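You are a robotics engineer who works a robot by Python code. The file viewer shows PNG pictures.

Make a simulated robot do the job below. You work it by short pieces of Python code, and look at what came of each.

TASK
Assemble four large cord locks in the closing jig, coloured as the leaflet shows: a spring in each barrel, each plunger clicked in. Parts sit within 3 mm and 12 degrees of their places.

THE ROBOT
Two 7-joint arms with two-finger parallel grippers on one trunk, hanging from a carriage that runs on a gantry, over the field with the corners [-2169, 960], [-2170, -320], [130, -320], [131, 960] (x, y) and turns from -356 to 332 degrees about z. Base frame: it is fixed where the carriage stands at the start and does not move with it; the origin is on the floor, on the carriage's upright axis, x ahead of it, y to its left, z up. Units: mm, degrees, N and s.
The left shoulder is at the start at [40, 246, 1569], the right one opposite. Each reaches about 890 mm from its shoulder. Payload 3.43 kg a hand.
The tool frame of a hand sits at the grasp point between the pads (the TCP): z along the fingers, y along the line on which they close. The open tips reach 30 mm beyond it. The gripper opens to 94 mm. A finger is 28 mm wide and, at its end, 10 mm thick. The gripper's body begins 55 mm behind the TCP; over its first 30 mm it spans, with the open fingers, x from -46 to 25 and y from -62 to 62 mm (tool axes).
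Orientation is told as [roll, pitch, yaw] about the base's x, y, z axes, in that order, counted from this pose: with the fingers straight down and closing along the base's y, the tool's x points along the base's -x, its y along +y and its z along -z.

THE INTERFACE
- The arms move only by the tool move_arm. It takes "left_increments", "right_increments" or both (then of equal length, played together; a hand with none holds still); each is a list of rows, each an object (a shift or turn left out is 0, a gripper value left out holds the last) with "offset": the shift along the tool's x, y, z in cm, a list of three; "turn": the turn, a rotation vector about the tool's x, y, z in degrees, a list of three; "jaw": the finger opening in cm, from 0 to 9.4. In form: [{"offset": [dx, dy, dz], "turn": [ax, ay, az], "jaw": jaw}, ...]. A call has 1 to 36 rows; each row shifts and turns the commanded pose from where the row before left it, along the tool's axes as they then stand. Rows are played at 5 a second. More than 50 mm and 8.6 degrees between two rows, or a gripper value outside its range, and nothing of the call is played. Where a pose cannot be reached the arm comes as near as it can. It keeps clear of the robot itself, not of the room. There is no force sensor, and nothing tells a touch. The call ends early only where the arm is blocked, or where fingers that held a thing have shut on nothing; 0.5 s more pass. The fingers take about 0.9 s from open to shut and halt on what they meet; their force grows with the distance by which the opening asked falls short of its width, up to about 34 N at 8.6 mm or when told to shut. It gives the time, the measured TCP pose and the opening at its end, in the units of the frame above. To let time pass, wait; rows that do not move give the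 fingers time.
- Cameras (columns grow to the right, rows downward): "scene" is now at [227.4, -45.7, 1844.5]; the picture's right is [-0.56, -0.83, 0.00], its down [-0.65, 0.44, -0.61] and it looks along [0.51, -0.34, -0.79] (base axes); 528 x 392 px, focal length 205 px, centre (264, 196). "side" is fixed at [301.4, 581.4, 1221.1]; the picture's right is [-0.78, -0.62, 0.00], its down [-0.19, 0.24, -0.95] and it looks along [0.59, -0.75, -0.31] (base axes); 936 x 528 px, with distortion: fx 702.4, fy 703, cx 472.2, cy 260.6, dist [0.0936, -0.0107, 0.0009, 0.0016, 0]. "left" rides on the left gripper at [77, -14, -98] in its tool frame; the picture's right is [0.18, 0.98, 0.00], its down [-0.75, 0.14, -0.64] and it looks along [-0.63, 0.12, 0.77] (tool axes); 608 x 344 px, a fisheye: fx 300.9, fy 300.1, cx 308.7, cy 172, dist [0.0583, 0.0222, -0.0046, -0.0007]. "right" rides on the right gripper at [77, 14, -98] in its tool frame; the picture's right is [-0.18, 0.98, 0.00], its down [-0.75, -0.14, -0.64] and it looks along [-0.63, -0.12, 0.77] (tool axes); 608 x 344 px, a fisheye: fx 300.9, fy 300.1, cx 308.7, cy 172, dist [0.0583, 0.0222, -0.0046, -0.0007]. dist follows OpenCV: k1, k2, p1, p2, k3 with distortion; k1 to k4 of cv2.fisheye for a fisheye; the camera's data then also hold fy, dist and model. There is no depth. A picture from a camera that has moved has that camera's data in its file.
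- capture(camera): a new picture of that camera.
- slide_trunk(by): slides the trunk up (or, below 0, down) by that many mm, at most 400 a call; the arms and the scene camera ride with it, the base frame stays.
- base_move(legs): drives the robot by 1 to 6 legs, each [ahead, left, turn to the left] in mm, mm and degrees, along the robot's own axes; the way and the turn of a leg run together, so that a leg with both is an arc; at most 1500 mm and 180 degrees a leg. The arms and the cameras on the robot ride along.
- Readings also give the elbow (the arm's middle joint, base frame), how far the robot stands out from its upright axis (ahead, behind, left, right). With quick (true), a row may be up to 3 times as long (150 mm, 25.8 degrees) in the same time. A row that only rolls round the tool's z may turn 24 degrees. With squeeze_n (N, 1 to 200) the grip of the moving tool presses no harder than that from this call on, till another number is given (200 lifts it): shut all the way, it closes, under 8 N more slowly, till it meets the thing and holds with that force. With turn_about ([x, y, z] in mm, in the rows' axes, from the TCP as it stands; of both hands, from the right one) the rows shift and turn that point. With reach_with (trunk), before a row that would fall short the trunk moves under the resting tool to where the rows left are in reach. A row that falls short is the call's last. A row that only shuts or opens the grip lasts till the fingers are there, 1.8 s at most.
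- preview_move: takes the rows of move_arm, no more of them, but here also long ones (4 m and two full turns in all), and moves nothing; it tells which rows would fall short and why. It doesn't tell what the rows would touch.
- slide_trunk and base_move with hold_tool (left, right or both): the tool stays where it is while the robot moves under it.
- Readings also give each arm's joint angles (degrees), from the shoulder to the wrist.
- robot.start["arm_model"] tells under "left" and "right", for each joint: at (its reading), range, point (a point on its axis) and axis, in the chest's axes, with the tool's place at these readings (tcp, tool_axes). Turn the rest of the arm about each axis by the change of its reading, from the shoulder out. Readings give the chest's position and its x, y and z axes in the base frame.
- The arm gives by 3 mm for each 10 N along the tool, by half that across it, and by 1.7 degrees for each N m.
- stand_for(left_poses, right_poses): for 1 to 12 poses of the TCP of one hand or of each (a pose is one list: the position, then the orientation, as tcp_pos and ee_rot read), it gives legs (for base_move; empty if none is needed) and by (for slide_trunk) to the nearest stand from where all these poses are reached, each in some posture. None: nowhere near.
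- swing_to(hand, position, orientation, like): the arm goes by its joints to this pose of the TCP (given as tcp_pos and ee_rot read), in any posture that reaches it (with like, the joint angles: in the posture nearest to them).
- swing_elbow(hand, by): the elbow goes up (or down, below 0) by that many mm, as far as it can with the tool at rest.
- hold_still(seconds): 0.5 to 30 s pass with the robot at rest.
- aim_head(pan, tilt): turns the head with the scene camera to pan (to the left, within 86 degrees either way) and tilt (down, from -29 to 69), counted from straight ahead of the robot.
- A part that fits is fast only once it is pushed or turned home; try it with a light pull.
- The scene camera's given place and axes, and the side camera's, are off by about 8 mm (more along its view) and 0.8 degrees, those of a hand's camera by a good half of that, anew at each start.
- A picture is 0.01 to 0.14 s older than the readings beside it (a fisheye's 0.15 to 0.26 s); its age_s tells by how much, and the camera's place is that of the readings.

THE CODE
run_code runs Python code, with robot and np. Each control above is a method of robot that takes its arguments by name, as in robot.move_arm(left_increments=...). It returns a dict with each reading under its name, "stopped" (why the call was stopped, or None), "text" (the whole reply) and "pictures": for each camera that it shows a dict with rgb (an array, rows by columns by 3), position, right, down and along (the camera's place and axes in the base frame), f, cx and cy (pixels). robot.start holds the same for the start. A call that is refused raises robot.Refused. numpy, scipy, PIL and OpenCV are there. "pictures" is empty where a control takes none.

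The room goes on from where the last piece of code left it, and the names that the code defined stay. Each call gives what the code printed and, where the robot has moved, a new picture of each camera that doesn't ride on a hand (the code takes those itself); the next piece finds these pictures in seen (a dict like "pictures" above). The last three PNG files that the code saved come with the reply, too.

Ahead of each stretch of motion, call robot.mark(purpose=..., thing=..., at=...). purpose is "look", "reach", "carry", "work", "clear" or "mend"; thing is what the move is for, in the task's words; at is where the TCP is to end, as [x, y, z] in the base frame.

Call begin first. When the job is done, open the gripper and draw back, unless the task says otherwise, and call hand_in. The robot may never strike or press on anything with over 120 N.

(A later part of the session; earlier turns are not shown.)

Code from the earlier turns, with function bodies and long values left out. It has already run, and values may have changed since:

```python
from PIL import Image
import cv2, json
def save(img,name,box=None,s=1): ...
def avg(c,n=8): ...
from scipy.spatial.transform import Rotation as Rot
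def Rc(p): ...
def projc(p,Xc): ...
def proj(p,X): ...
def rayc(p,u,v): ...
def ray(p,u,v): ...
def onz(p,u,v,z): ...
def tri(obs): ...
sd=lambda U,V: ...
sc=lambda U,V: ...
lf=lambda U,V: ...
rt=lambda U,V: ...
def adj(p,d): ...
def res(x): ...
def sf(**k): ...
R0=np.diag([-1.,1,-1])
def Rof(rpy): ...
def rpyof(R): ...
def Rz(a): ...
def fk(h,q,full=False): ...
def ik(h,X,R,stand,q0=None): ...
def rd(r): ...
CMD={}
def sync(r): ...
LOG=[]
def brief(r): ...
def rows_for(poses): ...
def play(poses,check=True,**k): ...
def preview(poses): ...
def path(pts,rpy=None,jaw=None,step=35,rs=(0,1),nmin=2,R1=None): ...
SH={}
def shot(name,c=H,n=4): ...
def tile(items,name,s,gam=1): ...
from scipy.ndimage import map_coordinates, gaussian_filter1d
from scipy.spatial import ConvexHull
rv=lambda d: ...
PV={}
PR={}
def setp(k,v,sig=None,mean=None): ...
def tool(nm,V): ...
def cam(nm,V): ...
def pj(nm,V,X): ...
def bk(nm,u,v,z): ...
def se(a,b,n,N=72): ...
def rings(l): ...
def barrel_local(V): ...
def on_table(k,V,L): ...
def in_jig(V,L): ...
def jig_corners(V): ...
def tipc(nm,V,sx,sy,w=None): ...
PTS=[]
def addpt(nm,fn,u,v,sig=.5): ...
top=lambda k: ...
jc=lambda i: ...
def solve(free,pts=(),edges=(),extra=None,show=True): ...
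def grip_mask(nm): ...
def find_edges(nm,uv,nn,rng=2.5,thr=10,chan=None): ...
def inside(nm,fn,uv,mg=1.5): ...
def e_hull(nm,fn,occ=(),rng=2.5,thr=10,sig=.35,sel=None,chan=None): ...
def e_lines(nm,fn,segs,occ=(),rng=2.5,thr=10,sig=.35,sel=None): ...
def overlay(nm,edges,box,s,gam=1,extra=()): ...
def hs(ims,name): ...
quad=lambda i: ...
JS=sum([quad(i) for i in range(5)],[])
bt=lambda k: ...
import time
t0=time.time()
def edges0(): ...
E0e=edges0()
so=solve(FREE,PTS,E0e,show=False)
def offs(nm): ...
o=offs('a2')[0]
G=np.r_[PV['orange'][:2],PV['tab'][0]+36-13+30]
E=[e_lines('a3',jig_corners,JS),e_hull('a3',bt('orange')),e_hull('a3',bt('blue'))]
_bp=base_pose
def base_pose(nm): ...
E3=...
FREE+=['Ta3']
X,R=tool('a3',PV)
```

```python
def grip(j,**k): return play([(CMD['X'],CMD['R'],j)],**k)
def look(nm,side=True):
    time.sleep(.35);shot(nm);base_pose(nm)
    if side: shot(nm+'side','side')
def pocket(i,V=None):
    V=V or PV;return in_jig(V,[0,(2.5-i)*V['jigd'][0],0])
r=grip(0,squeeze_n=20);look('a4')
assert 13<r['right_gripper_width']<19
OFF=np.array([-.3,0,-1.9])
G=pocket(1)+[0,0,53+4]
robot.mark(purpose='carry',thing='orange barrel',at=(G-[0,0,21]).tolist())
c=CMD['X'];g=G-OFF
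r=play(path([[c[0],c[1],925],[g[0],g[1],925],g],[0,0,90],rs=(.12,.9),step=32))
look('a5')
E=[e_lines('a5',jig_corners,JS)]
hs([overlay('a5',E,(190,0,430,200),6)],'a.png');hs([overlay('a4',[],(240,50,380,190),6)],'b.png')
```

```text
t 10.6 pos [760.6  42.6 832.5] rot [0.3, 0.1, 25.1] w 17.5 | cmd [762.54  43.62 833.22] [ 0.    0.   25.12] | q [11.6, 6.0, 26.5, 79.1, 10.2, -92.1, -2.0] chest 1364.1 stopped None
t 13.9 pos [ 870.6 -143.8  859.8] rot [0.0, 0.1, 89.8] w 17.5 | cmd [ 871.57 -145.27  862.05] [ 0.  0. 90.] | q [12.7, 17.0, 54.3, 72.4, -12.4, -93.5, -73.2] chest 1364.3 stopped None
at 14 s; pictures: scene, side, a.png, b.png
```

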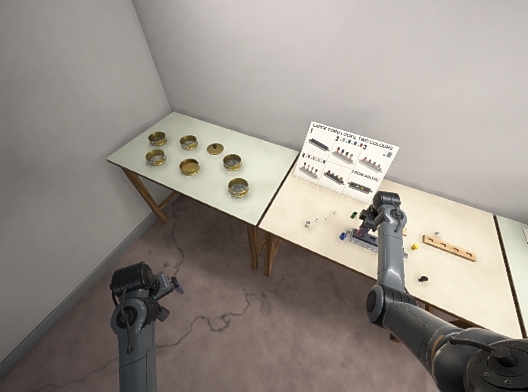

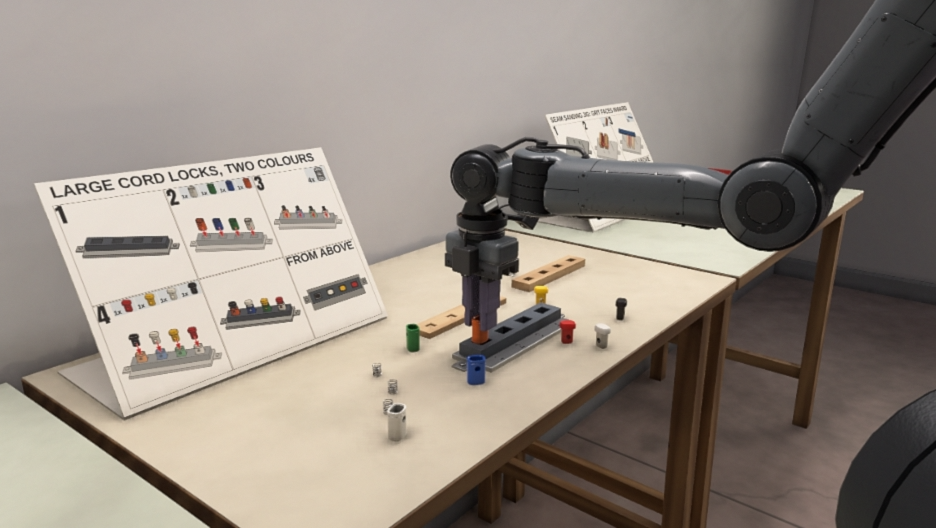

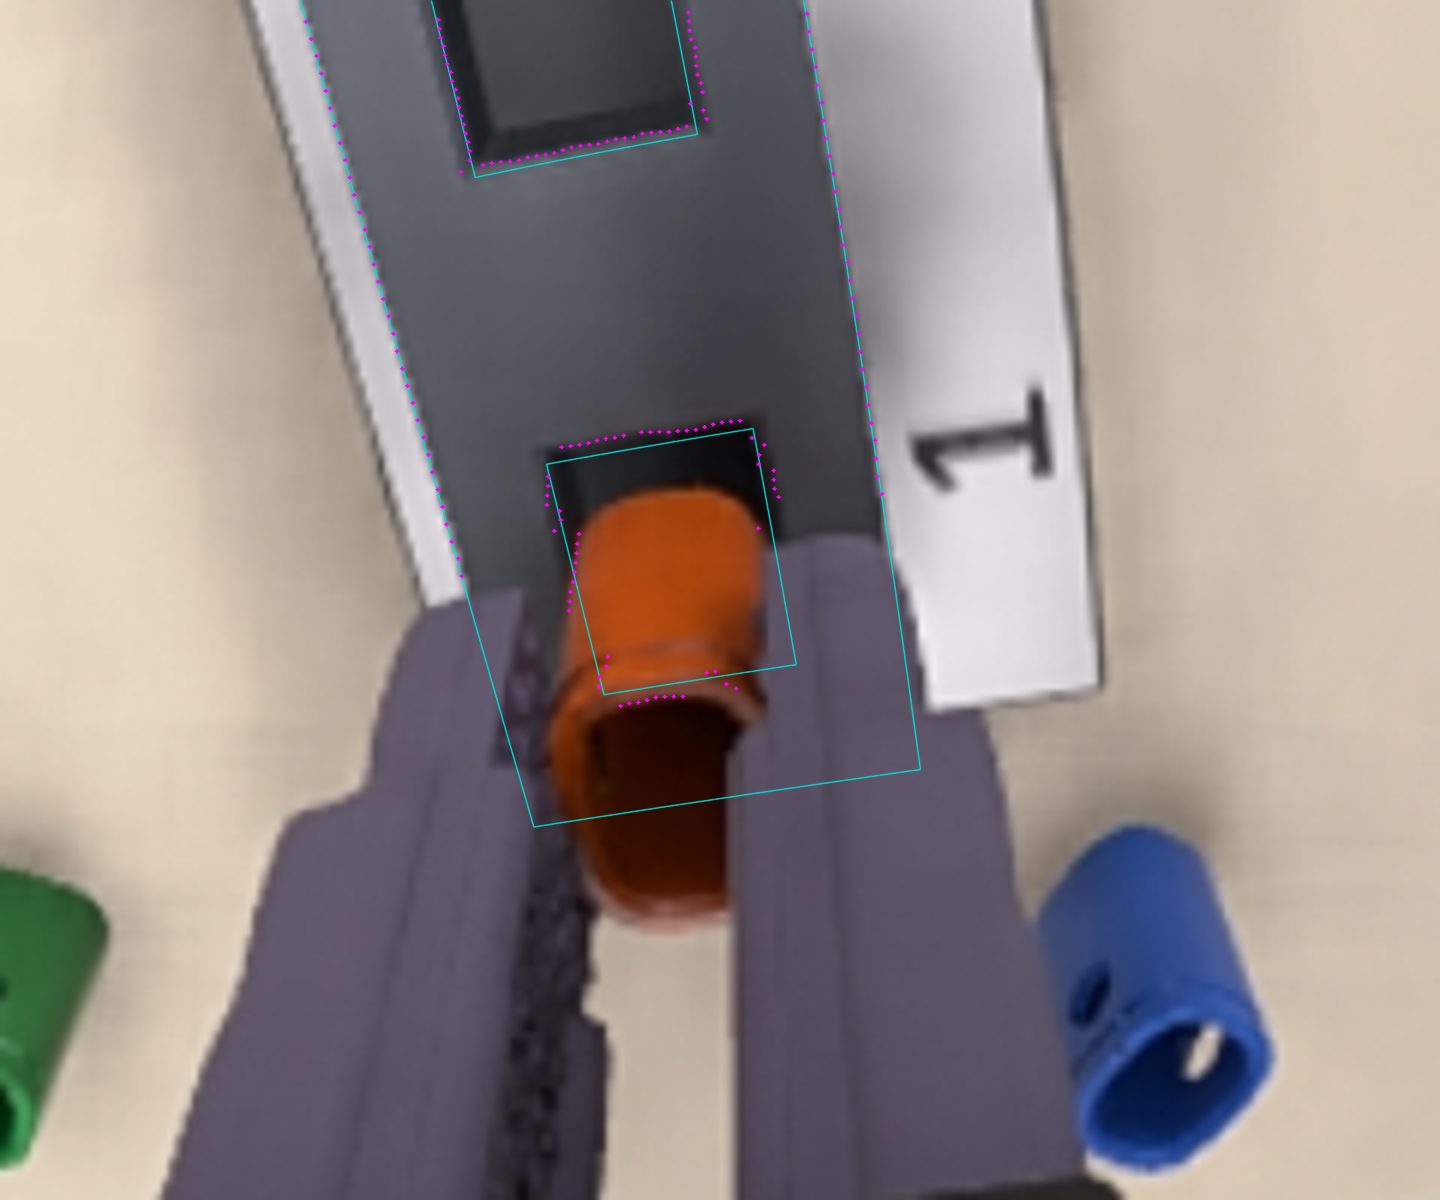

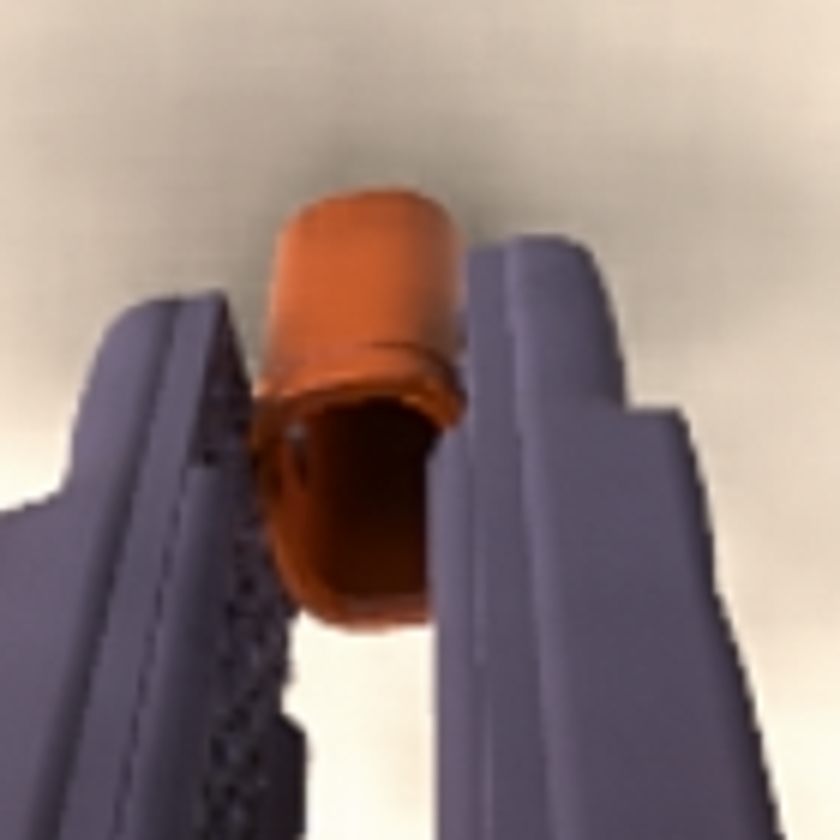

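```python
def find_edges(nm,uv,nn,rng=2.5,thr=6,chan=None):
    p=SH[nm];img=(p['img']/255)**2.2 if chan is None else chan(p['img'])[...,None]
    ts=np.arange(-rng-1,rng+1.01,.125);tt=np.stack([-nn[:,1],nn[:,0]],1)
    pr=0
    for o in(-.7,0,.7):
        q=uv[:,None]+ts[None,:,None]*nn[:,None]+o*tt[:,None]-.5
        pr=pr+np.stack([map_coordinates(img[...,c],[q[...,1],q[...,0]],order=1,mode='nearest') for c in range(img.shape[2])],-1)/3
    g=gaussian_filter1d(pr,4,axis=1,order=1,mode='nearest')*8
    if chan is None: g=np.linalg.norm(g,axis=2);gs=np.linalg.norm(gaussian_filter1d(255*pr**(1/2.2),4,axis=1,order=1,mode='nearest')*8,axis=2)
    else: gs=g=np.maximum(-g[...,0],0)
    gw=g*np.exp(-.5*(ts/(rng*.8))**2);pk=np.zeros_like(g,bool);pk[:,1:-1]=(g[:,1:-1]>=g[:,:-2])&(g[:,1:-1]>g[:,2:])
    i=np.clip(np.argmax(gw*pk,1),1,len(ts)-2);a=np.arange(len(i));g0,g1,g2=g[a,i-1],g[a,i],g[a,i+1]
    t=ts[i]+.125*np.clip(.5*(g0-g2)/(g0-2*g1+g2-1e-12),-1,1);e=uv+t[:,None]*nn
    m=grip_mask(nm);h,w=m.shape;ok=(gs[a,i]>thr)&(np.abs(t)<rng)&(uv[:,0]>2)&(uv[:,0]<w-2)&(uv[:,1]>2)&(uv[:,1]<h-2)
    ok&=m[np.clip(uv[:,1].astype(int),0,h-1),np.clip(uv[:,0].astype(int),0,w-1)]==0
    return e,ok
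# held part: origin (its bottom centre) in tool axes, and small turn
def held(k,nm,L):
    def fn(V):
        X,R=tool(nm,V);h=V[k];return ((L(V) if callable(L) else np.asarray(L,float))@R0.T@rv(h[3:]).T+h[:3])@R.T+X
    return fn
setp('hb',[-.4,0,52.8,0,0,0],[1,.5,.5,.7,1,.7])
setp('off',[-.3,0,-1.9,0,0,0],[1,1,1,.2,.2,.2])
CS=['a1','a2','a3','a5']
def cmdprior(names,s_=.5):
    def f(V):
        r=[]
        for nm in names:
            X,R=tool(nm,V);p=SH[nm];r+=[(X-p['cX']-V['off'][:3])/s_,(Rot.from_matrix(R@p['cR'].T).as_rotvec(degrees=True)-V['off'][3:])/.15]
        return np.concatenate(r)
    return f
addpt('a5',lambda V:tipc('a5',V,1,-1),190+522/6,589/6,.4)
E0e=edges0();E3=[e_lines('a3',jig_corners,JS,[bt('blue')],rng=1.5),e_hull('a3',bt('orange'),rng=1.5,sig=.5),e_hull('a3',bt('blue'),rng=1.5,sig=.5)]
hb=held('hb','a5',barrel_local)
orange_ch=lambda im:im[...,0]-im[...,2]
for rng in (3.5,2,1.5):
    E5=[e_lines('a5',jig_corners,JS,[hb],rng=rng,thr=5),e_hull('a5',bt('blue'),rng=rng,sig=.5),e_hull('a5',bt('green'),rng=rng,sig=.5),e_hull('a5',hb,rng=rng,sig=.5)]
    solve(['Ta5','hb','jigd'],[],E5+E0e[:3],show=False)
FREE+=['Ta5','hb','off'];solve(FREE,PTS,E0e+E3+E5,cmdprior(CS))
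for nm in CS:print(nm,offs(nm))
print('bottom - pocket',held('hb','a5',[0,0,0])(PV)-pocket(1))
hs([overlay('a5',E5,(150,0,430,210),5)],'a.png')
Es=[e_hull('a5side',hb),e_lines('a5side',jig_corners,JS,[hb])]
hs([overlay('a5side',Es,(445,295,525,370),10),overlay('a5side',[],(445,295,525,370),10)],'b.png')
```

```text
he [-3.65  2.92 -0.39 -0.3  -0.08 -0.44] +- [0.31 0.2  0.51 0.07 0.07 0.07]
side [-2.26  0.16 -6.6   0.19 -0.34 -0.43] +- [1.24 0.99 1.57 0.05 0.08 0.07]
left [-1.92  0.29 -2.82  0.06 -0.21 -0.04] +- [2.21 2.19 2.94 0.24 0.23 0.31]
tab [778.3] +- [0.63]
fing [13.77 29.98  0.58] +- [0.09 0.29 0.13]
jig [ 871.26 -224.78  803.32   -0.01] +- [0.55 0.58 0.61 0.1 ]
jigd [ 51.94  10.42  12.86  19.96 104.45   0.    17.52] +- [0.1  0.04 0.05 0.04 0.19 0.01 0.57]
bar [11.75  8.82 35.77  2.99  0.58] +- [0.04 0.04 0.29 0.06 0.16]
orange [762.18  44.12  26.4 ] +- [0.42 0.41 0.5 ]
white [816.65  80.87 111.99] +- [0.5  0.47 1.59]
blue [828.67 -80.39  52.35] +- [0.45 0.45 0.94]
green [ 966.1  -102.99  149.94] +- [0.56 0.54 0.99]
Tr0 [ 0.02  0.15  0.59  0.1  -0.07  0.02] +- [0.81 0.81 0.82 0.1  0.11 0.11]
Ta0 [ 0.17 -0.35 -0.69 -0.01 -0.14  0.07] +- [0.64 0.65 0.63 0.1  0.09 0.09]
Ta1 [-1.17  0.72  0.54  0.1   0.07  0.02] +- [0.48 0.45 0.5  0.07 0.08 0.06]
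Ta2 [-0.17 -1.14  0.35 -0.06 -0.1  -0.12] +- [0.41 0.4  0.43 0.07 0.08 0.06]
Ta3 [ 1.04  0.67 -0.05 -0.2  -0.01 -0.19] +- [0.41 0.4  0.42 0.07 0.08 0.06]
Ta5 [ 0.32 -0.36 -0.69  0.1   0.16  0.03] +- [0.48 0.51 0.43 0.09 0.08 0.07]
hb [-1.22 -0.02 52.92  0.09 -0.75 -0.01] +- [0.24 0.13 0.46 0.56 0.61 0.67]
off [-0.54  0.5  -2.14  0.02  0.19  0.01] +- [0.43 0.44 0.43 0.08 0.08 0.08]
a1 (array([-1.06,  0.88, -2.07]), array([0.18, 0.41, 0.14]))
a2 (array([-0.35,  0.53, -1.62]), array([-0.06,  0.24,  0.19]))
a3 (array([-0.56, -0.45, -1.48]), array([ 0.03,  0.13, -0.17]))
a5 (array([-0.25,  1.19, -3.44]), array([-0.07,  0.11, -0.14]))
bottom - pocket [-0.03  3.95  2.37]
at 14 s; pictures: a.png, b.png
```

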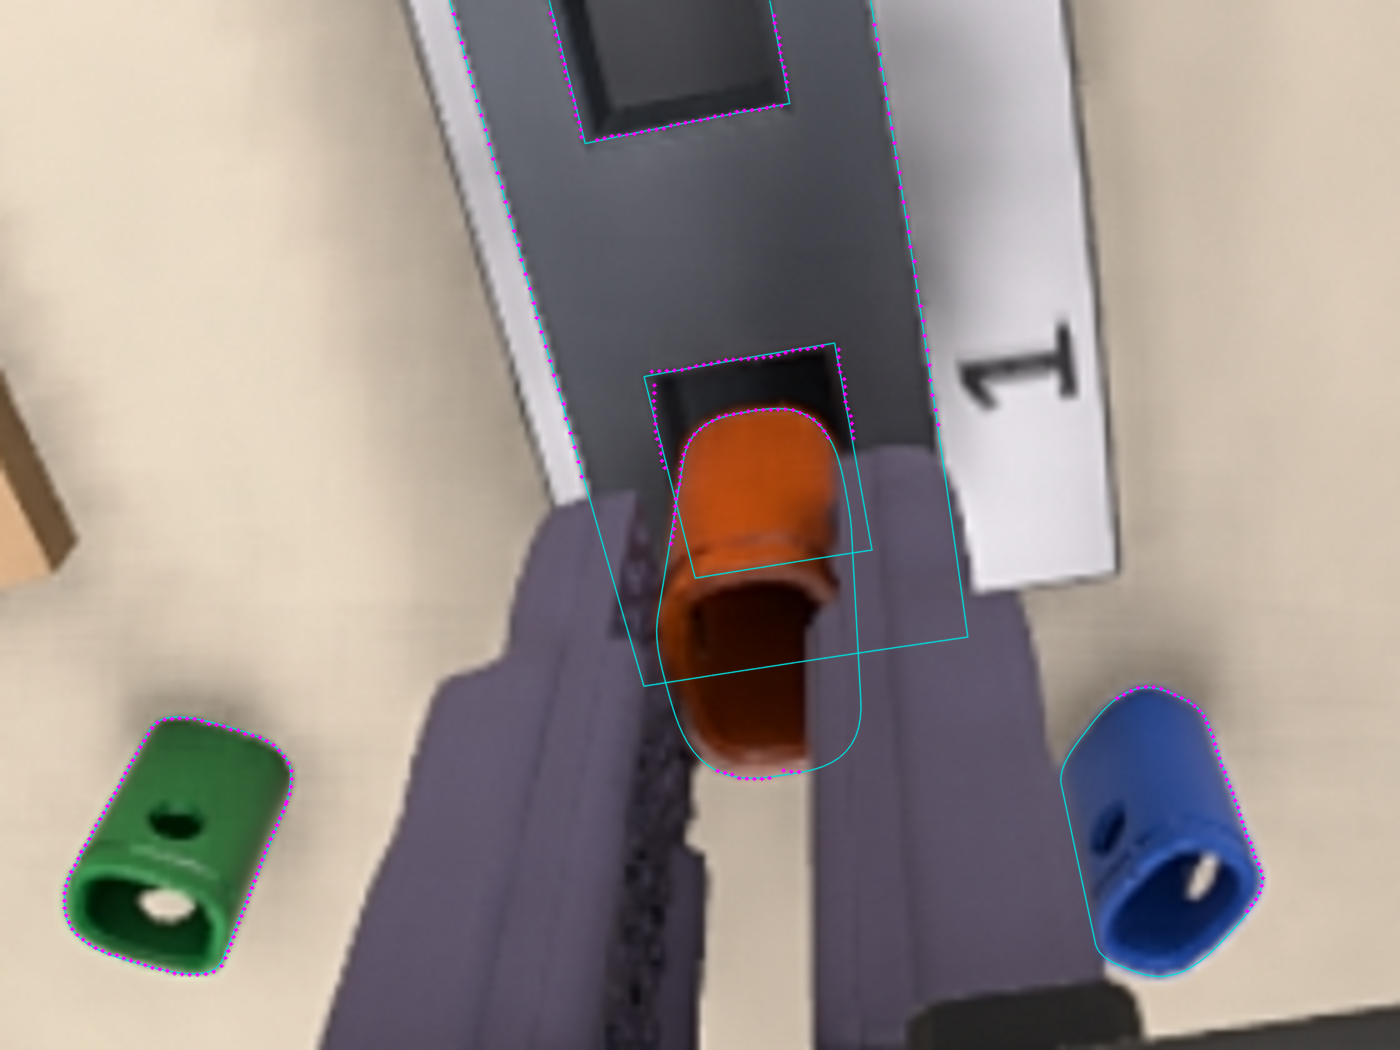

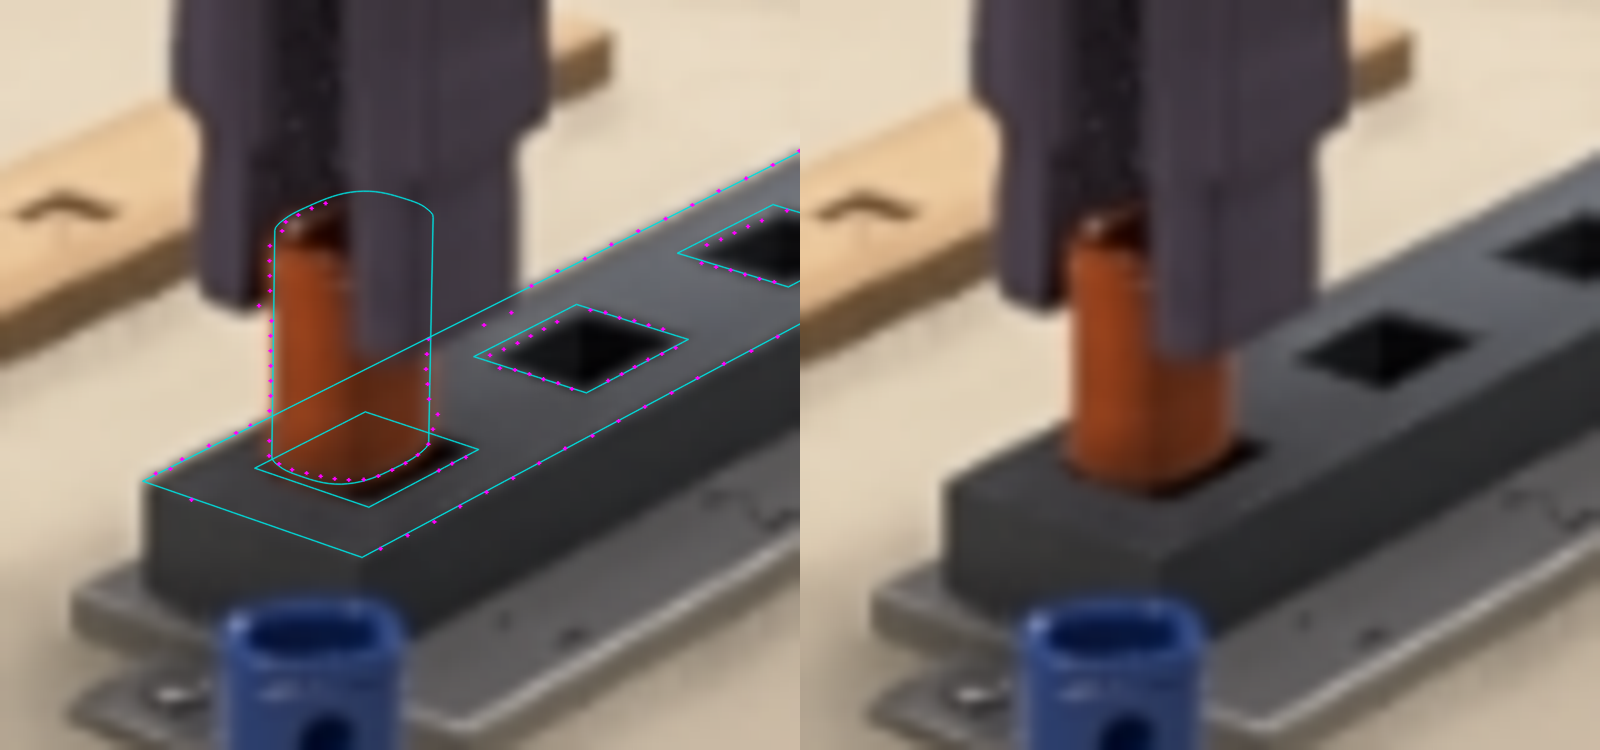

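```python
def nudge(d,n=1,**k):
    c=CMD['X'];return play([(c+np.array(d)*(i+1)/n,CMD['R'],None) for i in range(n)],**k)
def init_pose(nm,ref):
    X,R=base_pose(nm);o,w=offs(ref);p=SH[nm]
    PV['T'+nm]=np.r_[p['cX']+o-X,Rot.from_matrix(rv(w)@p['cR']@R.T).as_rotvec(degrees=True)]
r=nudge([-.2,-3.9,-.5]);look('a6');init_pose('a6','a5')
hb=held('hb','a6',barrel_local)
for rng in (3,1.5):
    E6=[e_lines('a6',jig_corners,JS,[hb],rng=rng,thr=5),e_hull('a6',bt('blue'),rng=rng,sig=.5),e_hull('a6',bt('green'),rng=rng,sig=.5),e_hull('a6',hb,rng=rng,sig=.5)]
    solve(['Ta6'],[],E6,show=False)
print(offs('a6'),'bottom - pocket',held('hb','a6',[0,0,0])(PV)-pocket(1))
Es=[e_hull('a6side',hb),e_lines('a6side',jig_corners,JS,[hb])]
hs([overlay('a6',E6,(240,0,370,170),6,.6),overlay('a6side',Es,(445,295,525,370),10)],'a.png')
```

```text
t 14.5 pos [ 871.  -147.9  860.5] rot [-0.1, 0.1, 89.8] w 17.5 | cmd [ 871.37 -149.17  861.55] [ 0.  0. 90.] | q [12.5, 17.0, 54.8, 72.5, -12.6, -93.5, -73.4] chest 1364.3 stopped None
(array([ 0.  ,  3.28, -3.26]), array([-0.14,  0.04, -0.12])) bottom - pocket [0.09 2.09 2.05]
at 14 s; pictures: scene, side, a.png
```

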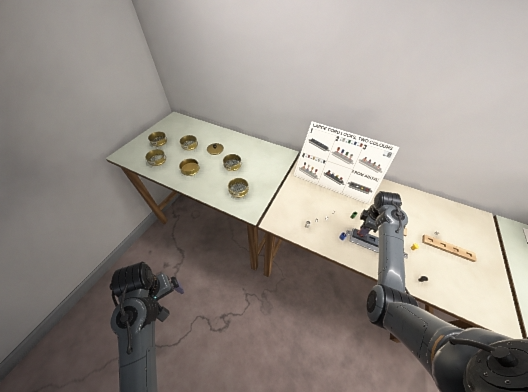

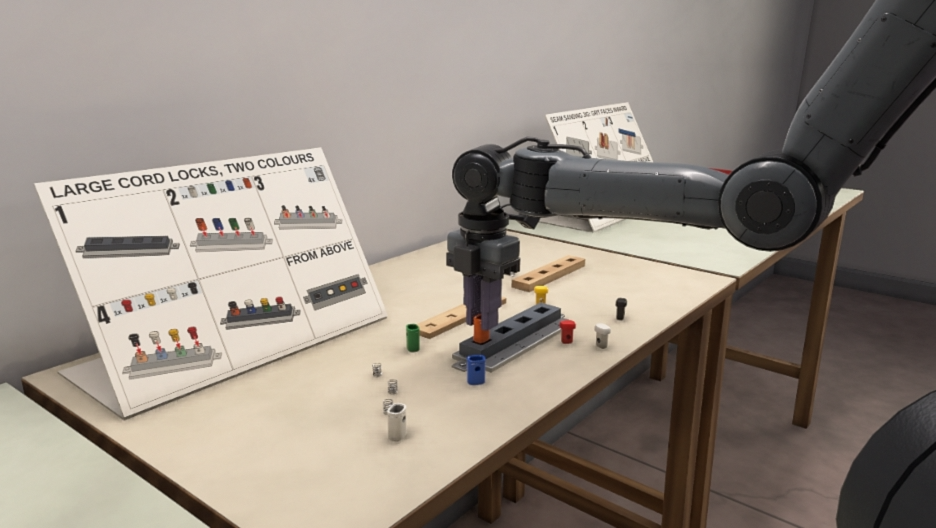

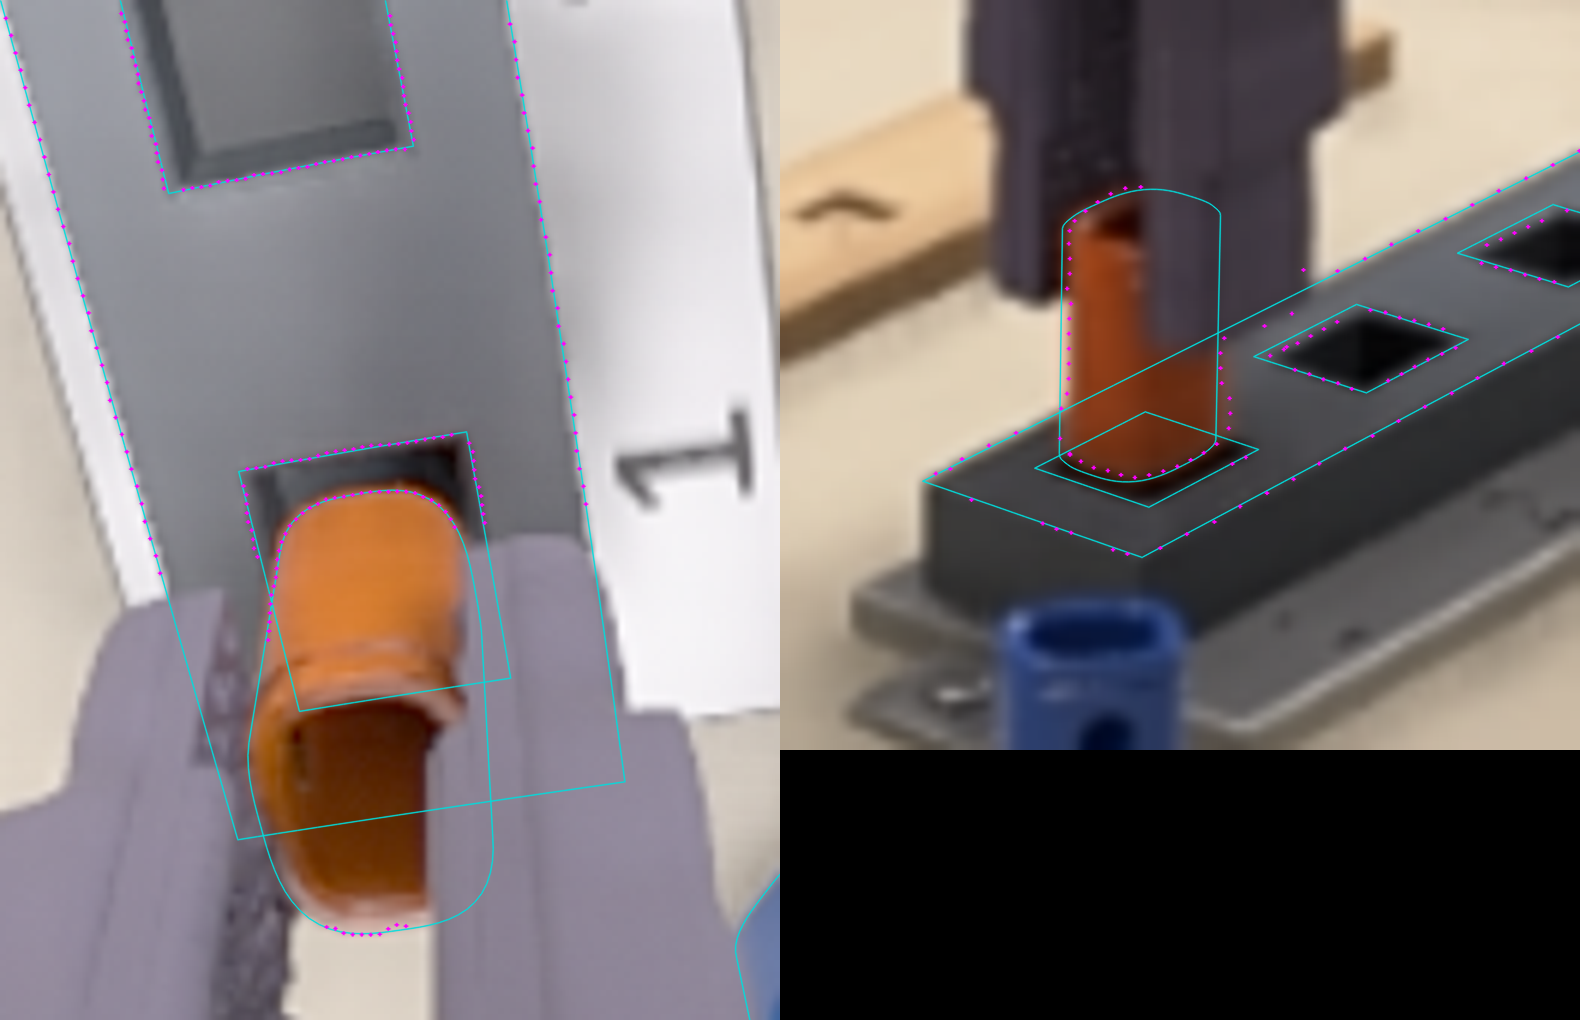

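```python
old=SH['a6']['img']
for i in range(4):
    rr=robot.capture(camera='right');q=rr['pictures']['right'];print(rr.get('t'),q['age_s'],np.abs(q['rgb']-old).mean(),q['position'])
shot('a7');base_pose('a7');init_pose('a7','a6');hb=held('hb','a7',barrel_local)
for rng in (4,3,1.5):
    E6=[e_lines('a7',jig_corners,JS,[hb],rng=rng,thr=5),e_hull('a7',bt('blue'),rng=rng,sig=.5),e_hull('a7',bt('green'),rng=rng,sig=.5),e_hull('a7',hb,rng=rng,sig=.5)]
    solve(['Ta7'],[],E6,show=False)
print(offs('a7'),'bottom - pocket',held('hb','a7',[0,0,0])(PV)-pocket(1),SH['a6']['spread'],SH['a5']['spread'])
hs([overlay('a7',E6,(240,0,370,170),6,.6)],'a.png')
```

```text
None 0.223 6.856135 [ 856.5 -224.2  956.6]
None 0.223 12.817983 [ 856.5 -224.2  956.6]
None 0.223 2.0950859 [ 856.5 -224.2  956.6]
None 0.223 1.4579273 [ 856.5 -224.2  956.6]
(array([ 0.01,  3.29, -3.26]), array([-0.14,  0.04, -0.12])) bottom - pocket [0.1  2.09 2.05] 9.226143347103223 1.8821463178294573
at 14 s; pictures: a.png
```

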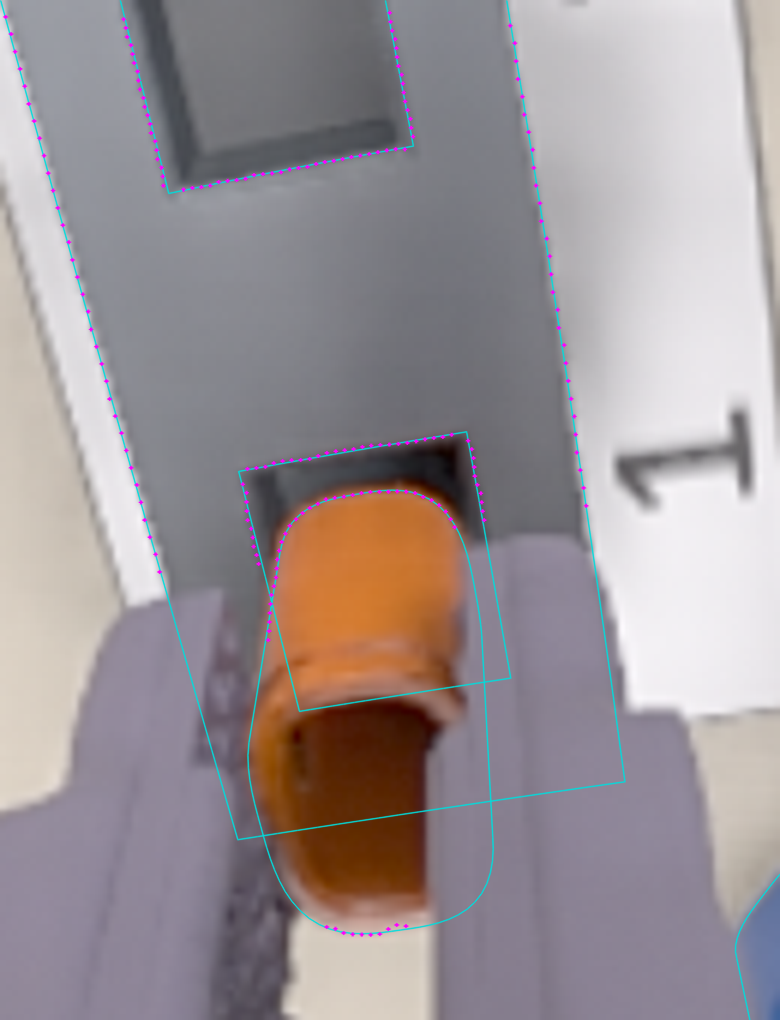

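```python
def still(t=.5):
    r=robot.hold_still(seconds=t);LOG.append((CMD['X'].copy(),CMD['R'].copy(),r));brief(r);return r
still();del PV['Ta7'];look('a7');init_pose('a7','a5');hb=held('hb','a7',barrel_local)
for rng in (4,3,1.5):
    E7=[e_lines('a7',jig_corners,JS,[hb],rng=rng,thr=5),e_hull('a7',bt('blue'),rng=rng,sig=.5),e_hull('a7',bt('green'),rng=rng,sig=.5),e_hull('a7',hb,rng=rng,sig=.5)]
    solve(['Ta7'],[],E7,show=False)
print(offs('a7'),'bottom - pocket',held('hb','a7',[0,0,0])(PV)-pocket(1))
Es=[e_hull('a7side',hb),e_lines('a7side',jig_corners,JS,[hb])]
hs([overlay('a7',E7,(240,0,370,170),6,.6),overlay('a7side',Es,(445,295,525,370),10)],'a.png')
```

```text
t 15.0 pos [ 870.8 -147.6  860.4] rot [-0.1, 0.1, 89.8] w 17.5 | cmd [ 871.37 -149.17  861.55] [ 0.  0. 90.] | q [12.4, 17.0, 54.8, 72.5, -12.6, -93.5, -73.4] chest 1364.3 stopped None
(array([-0.05,  1.83, -3.32]), array([-0.16,  0.03, -0.13])) bottom - pocket [0.05 0.61 1.99]
at 15 s; pictures: scene, side, a.png
```

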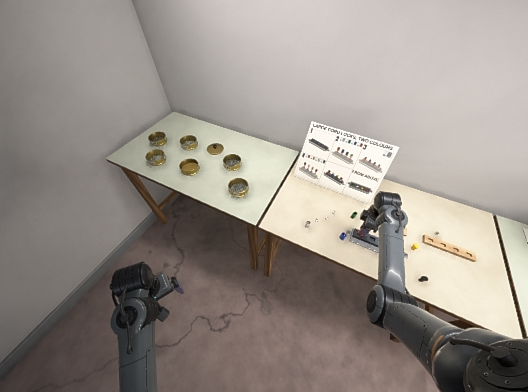

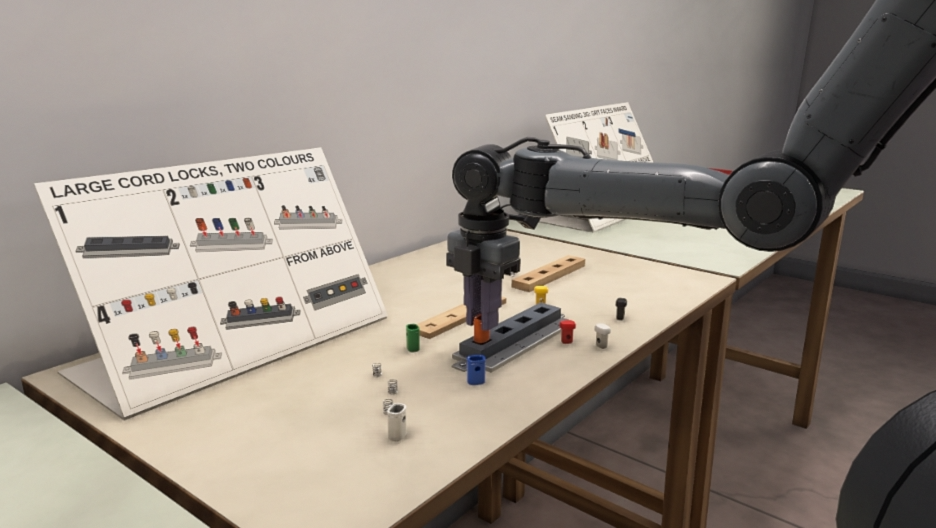

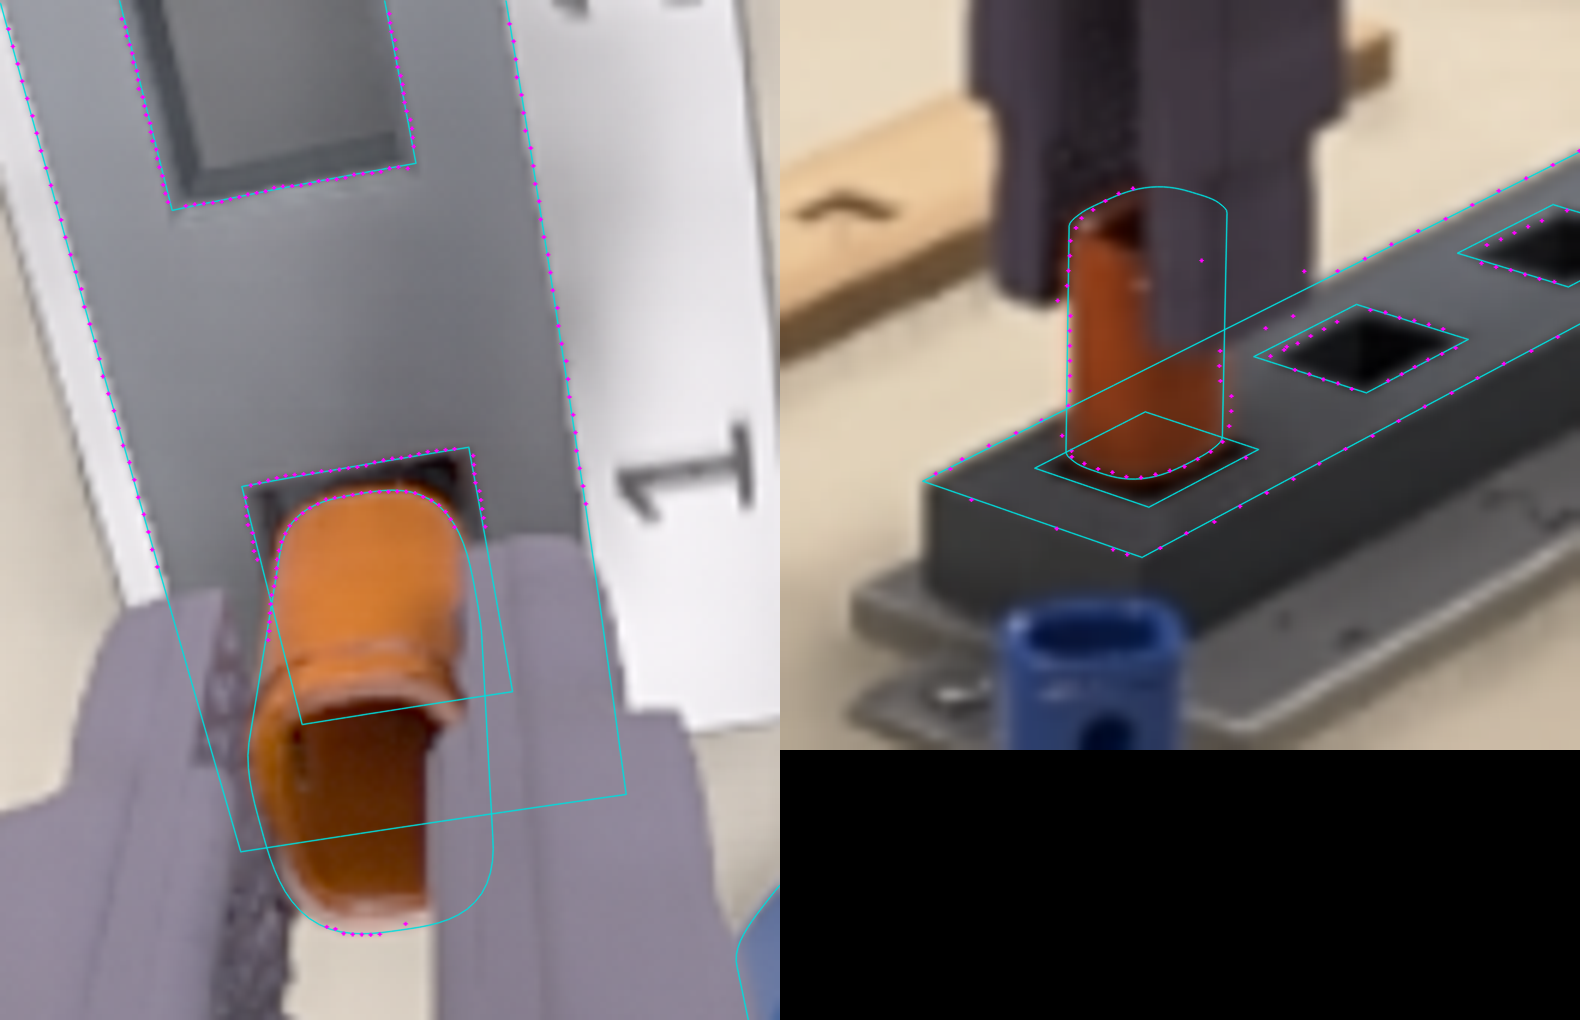

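```python
C=jig_corners(PV)
ds=[]
for nm,i,uv in [('a2',2,(436/8,80+562/8)),('a2',6,(110/8,80+470/8)),('a7',5,(240+205/6,168/6))]:
    ins=(np.mean(C[4*(i//4):4*(i//4)+4],0)-C[i]);ins=np.sign(ins)*[.5,.3,0]
    d=np.arange(8,25,.1);e=np.linalg.norm(pj(nm,PV,C[i]+ins-d[:,None]*[0,0,1])-uv,axis=1);print(nm,d[e.argmin()],e.min());ds.append(d[e.argmin()])
def settle(ps,n=1): return ps+[(ps[-1][0],ps[-1][1],None)]*n
def steps(ds,jaw=None):
    c=CMD['X'].copy();ps=[]
    for d in ds: c=c+np.array(d,float);ps.append((c,CMD['R'],jaw))
    return ps
r=play(settle(steps([[0,-.4,-1],[0,0,-2.5],[0,0,-4],[0,0,-5],[0,0,-3]])))
look('a8');init_pose('a8','a7');hb=held('hb','a8',barrel_local)
for rng in (4,3,1.5):
    E8=[e_lines('a8',jig_corners,JS,[hb],rng=rng,thr=5),e_hull('a8',bt('blue'),rng=rng,sig=.5),e_hull('a8',bt('green'),rng=rng,sig=.5)]
    solve(['Ta8'],[],E8,show=False)
print(offs('a8'),'bottom - pocket',held('hb','a8',[0,0,0])(PV)-pocket(1))
Es=[e_hull('a8side',hb),e_lines('a8side',jig_corners,JS,[hb])]
hs([overlay('a8',E8+[e_hull('a8',hb)],(240,0,370,170),6,.6),overlay('a8side',Es,(445,295,525,370),10)],'a.png')
```

```text
a2 13.999999999999979 1.3188588336603304
a2 13.69999999999998 2.0196378092630005
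a7 15.599999999999973 1.4030447589538495
t 16.2 pos [ 869.9 -149.4  844.7] rot [0.0, 0.1, 89.8] w 17.5 | cmd [ 871.37 -149.57  846.05] [ 0.  0. 90.] | q [12.2, 17.3, 54.5, 70.1, -12.5, -91.2, -73.3] chest 1364.3 stopped None
(array([-0.44,  1.54, -2.12]), array([-0.11, -0.03, -0.11])) bottom - pocket [ -0.29  -0.03 -12.31]
at 16 s; pictures: scene, side, a.png
```

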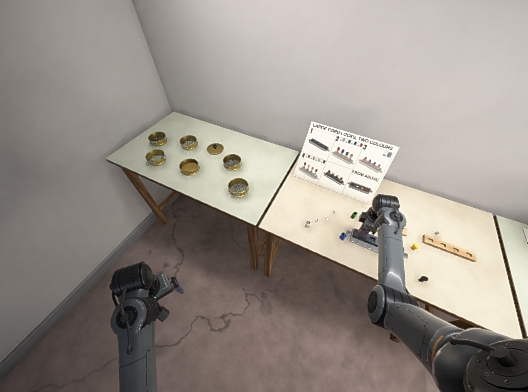

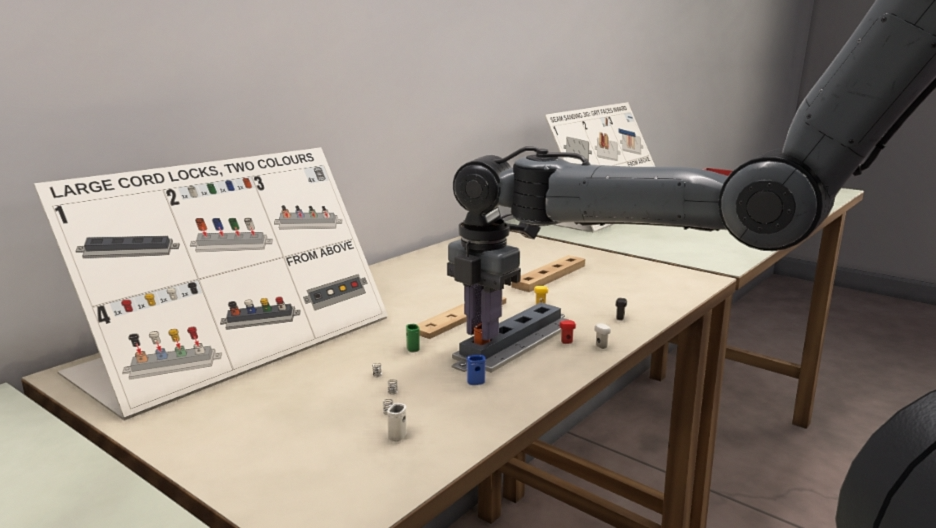

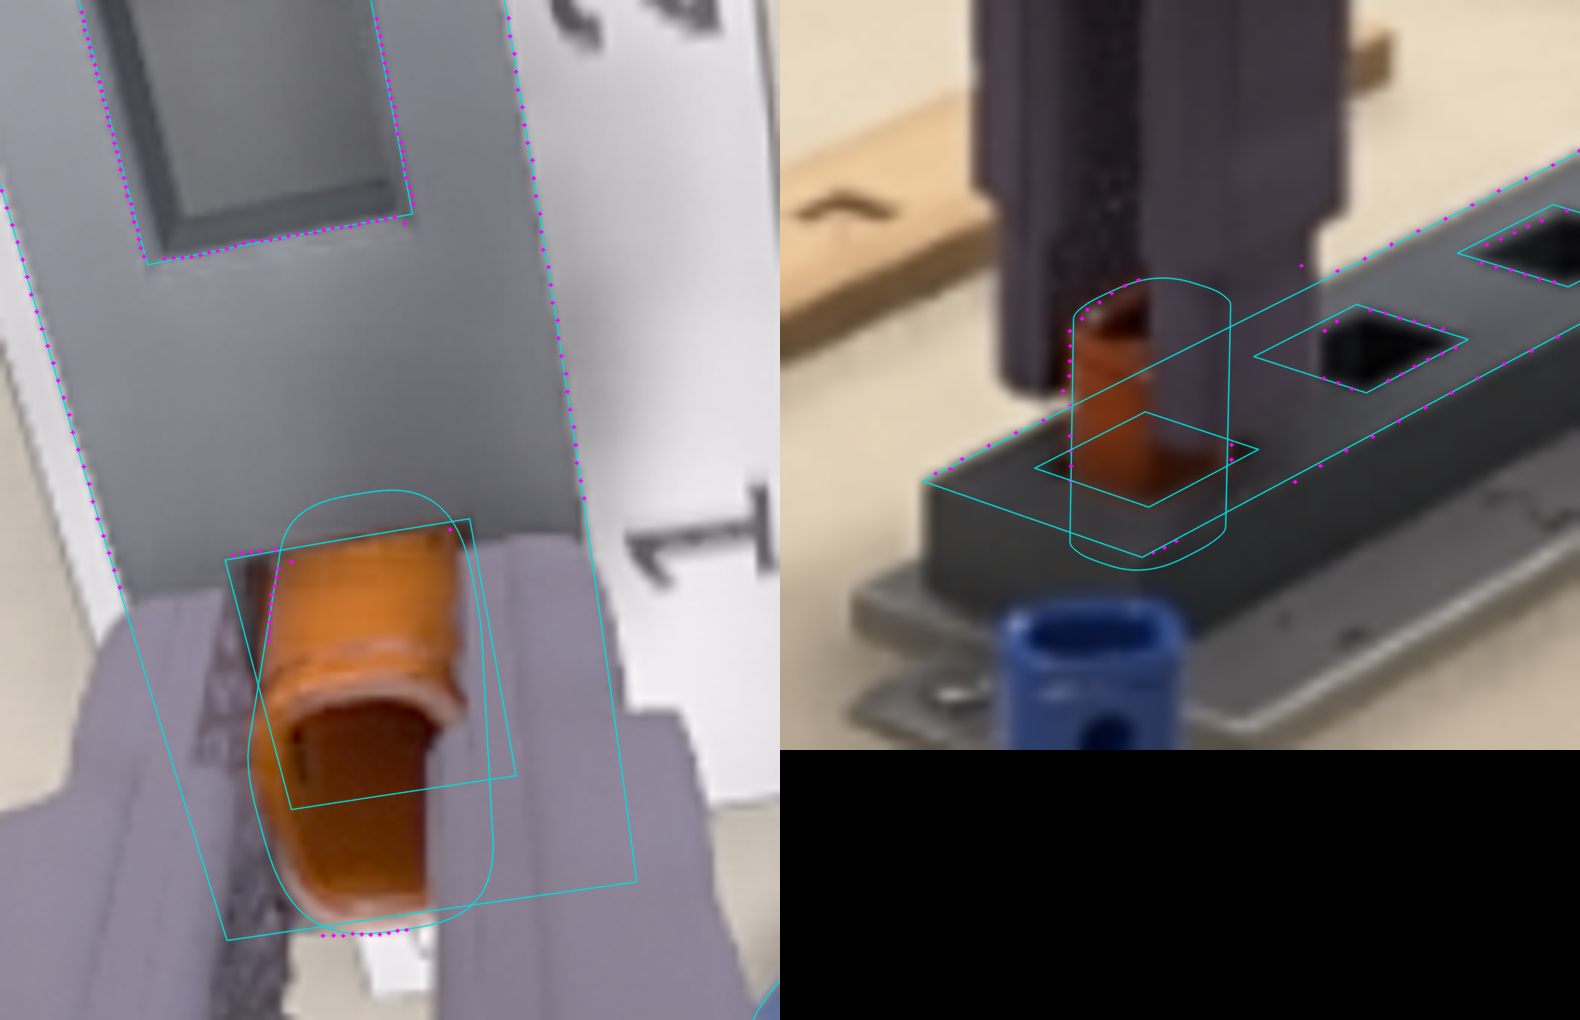

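```python
ONTAB=['blue','green']
def loc(nm,ref,occ=(),more=lambda rng:[],free=(),rngs=(4,2.5,1.5)):
    if ref: init_pose(nm,ref)
    for rng in rngs:
        E=[e_lines(nm,jig_corners,JS,list(occ),rng=rng,thr=5)]+[e_hull(nm,bt(k),list(occ),rng=rng,sig=.5) for k in ONTAB]+more(rng)
        E=[e for e in E if len(e['e'])]
        solve(['T'+nm]+list(free),[],E,show=False)
    print(nm,'offs',*offs(nm),'rms',[round(float(np.sqrt(np.mean(e['res'](PV)**2))),2) for e in E])
    return E
r=play(settle(steps([[0,0,-2],[0,0,-2]])))
look('a9');hb=held('hb','a9',barrel_local);E9=loc('a9','a8',[hb])
print('bottom - pocket',held('hb','a9',[0,0,0])(PV)-pocket(1))
hs([overlay('a9',E9+[e_hull('a9',hb)],(240,0,370,170),6,.6),overlay('a9side',[e_hull('a9side',hb)],(445,295,525,370),10)],'a.png')
```

```text
t 17.0 pos [ 871.3 -149.1  845.3] rot [0.2, 0.2, 89.7] w 17.5 | cmd [ 871.37 -149.57  842.05] [ 0.  0. 90.] | q [12.3, 17.5, 54.5, 69.7, -12.5, -91.2, -73.3] chest 1364.5 stopped None
a9 offs [0.33 1.55 1.44] [-0.12  0.2  -0.16] rms [0.23, 0.15, 0.19]
bottom - pocket [  0.27  -0.03 -12.75]
at 17 s; pictures: scene, side, a.png
```

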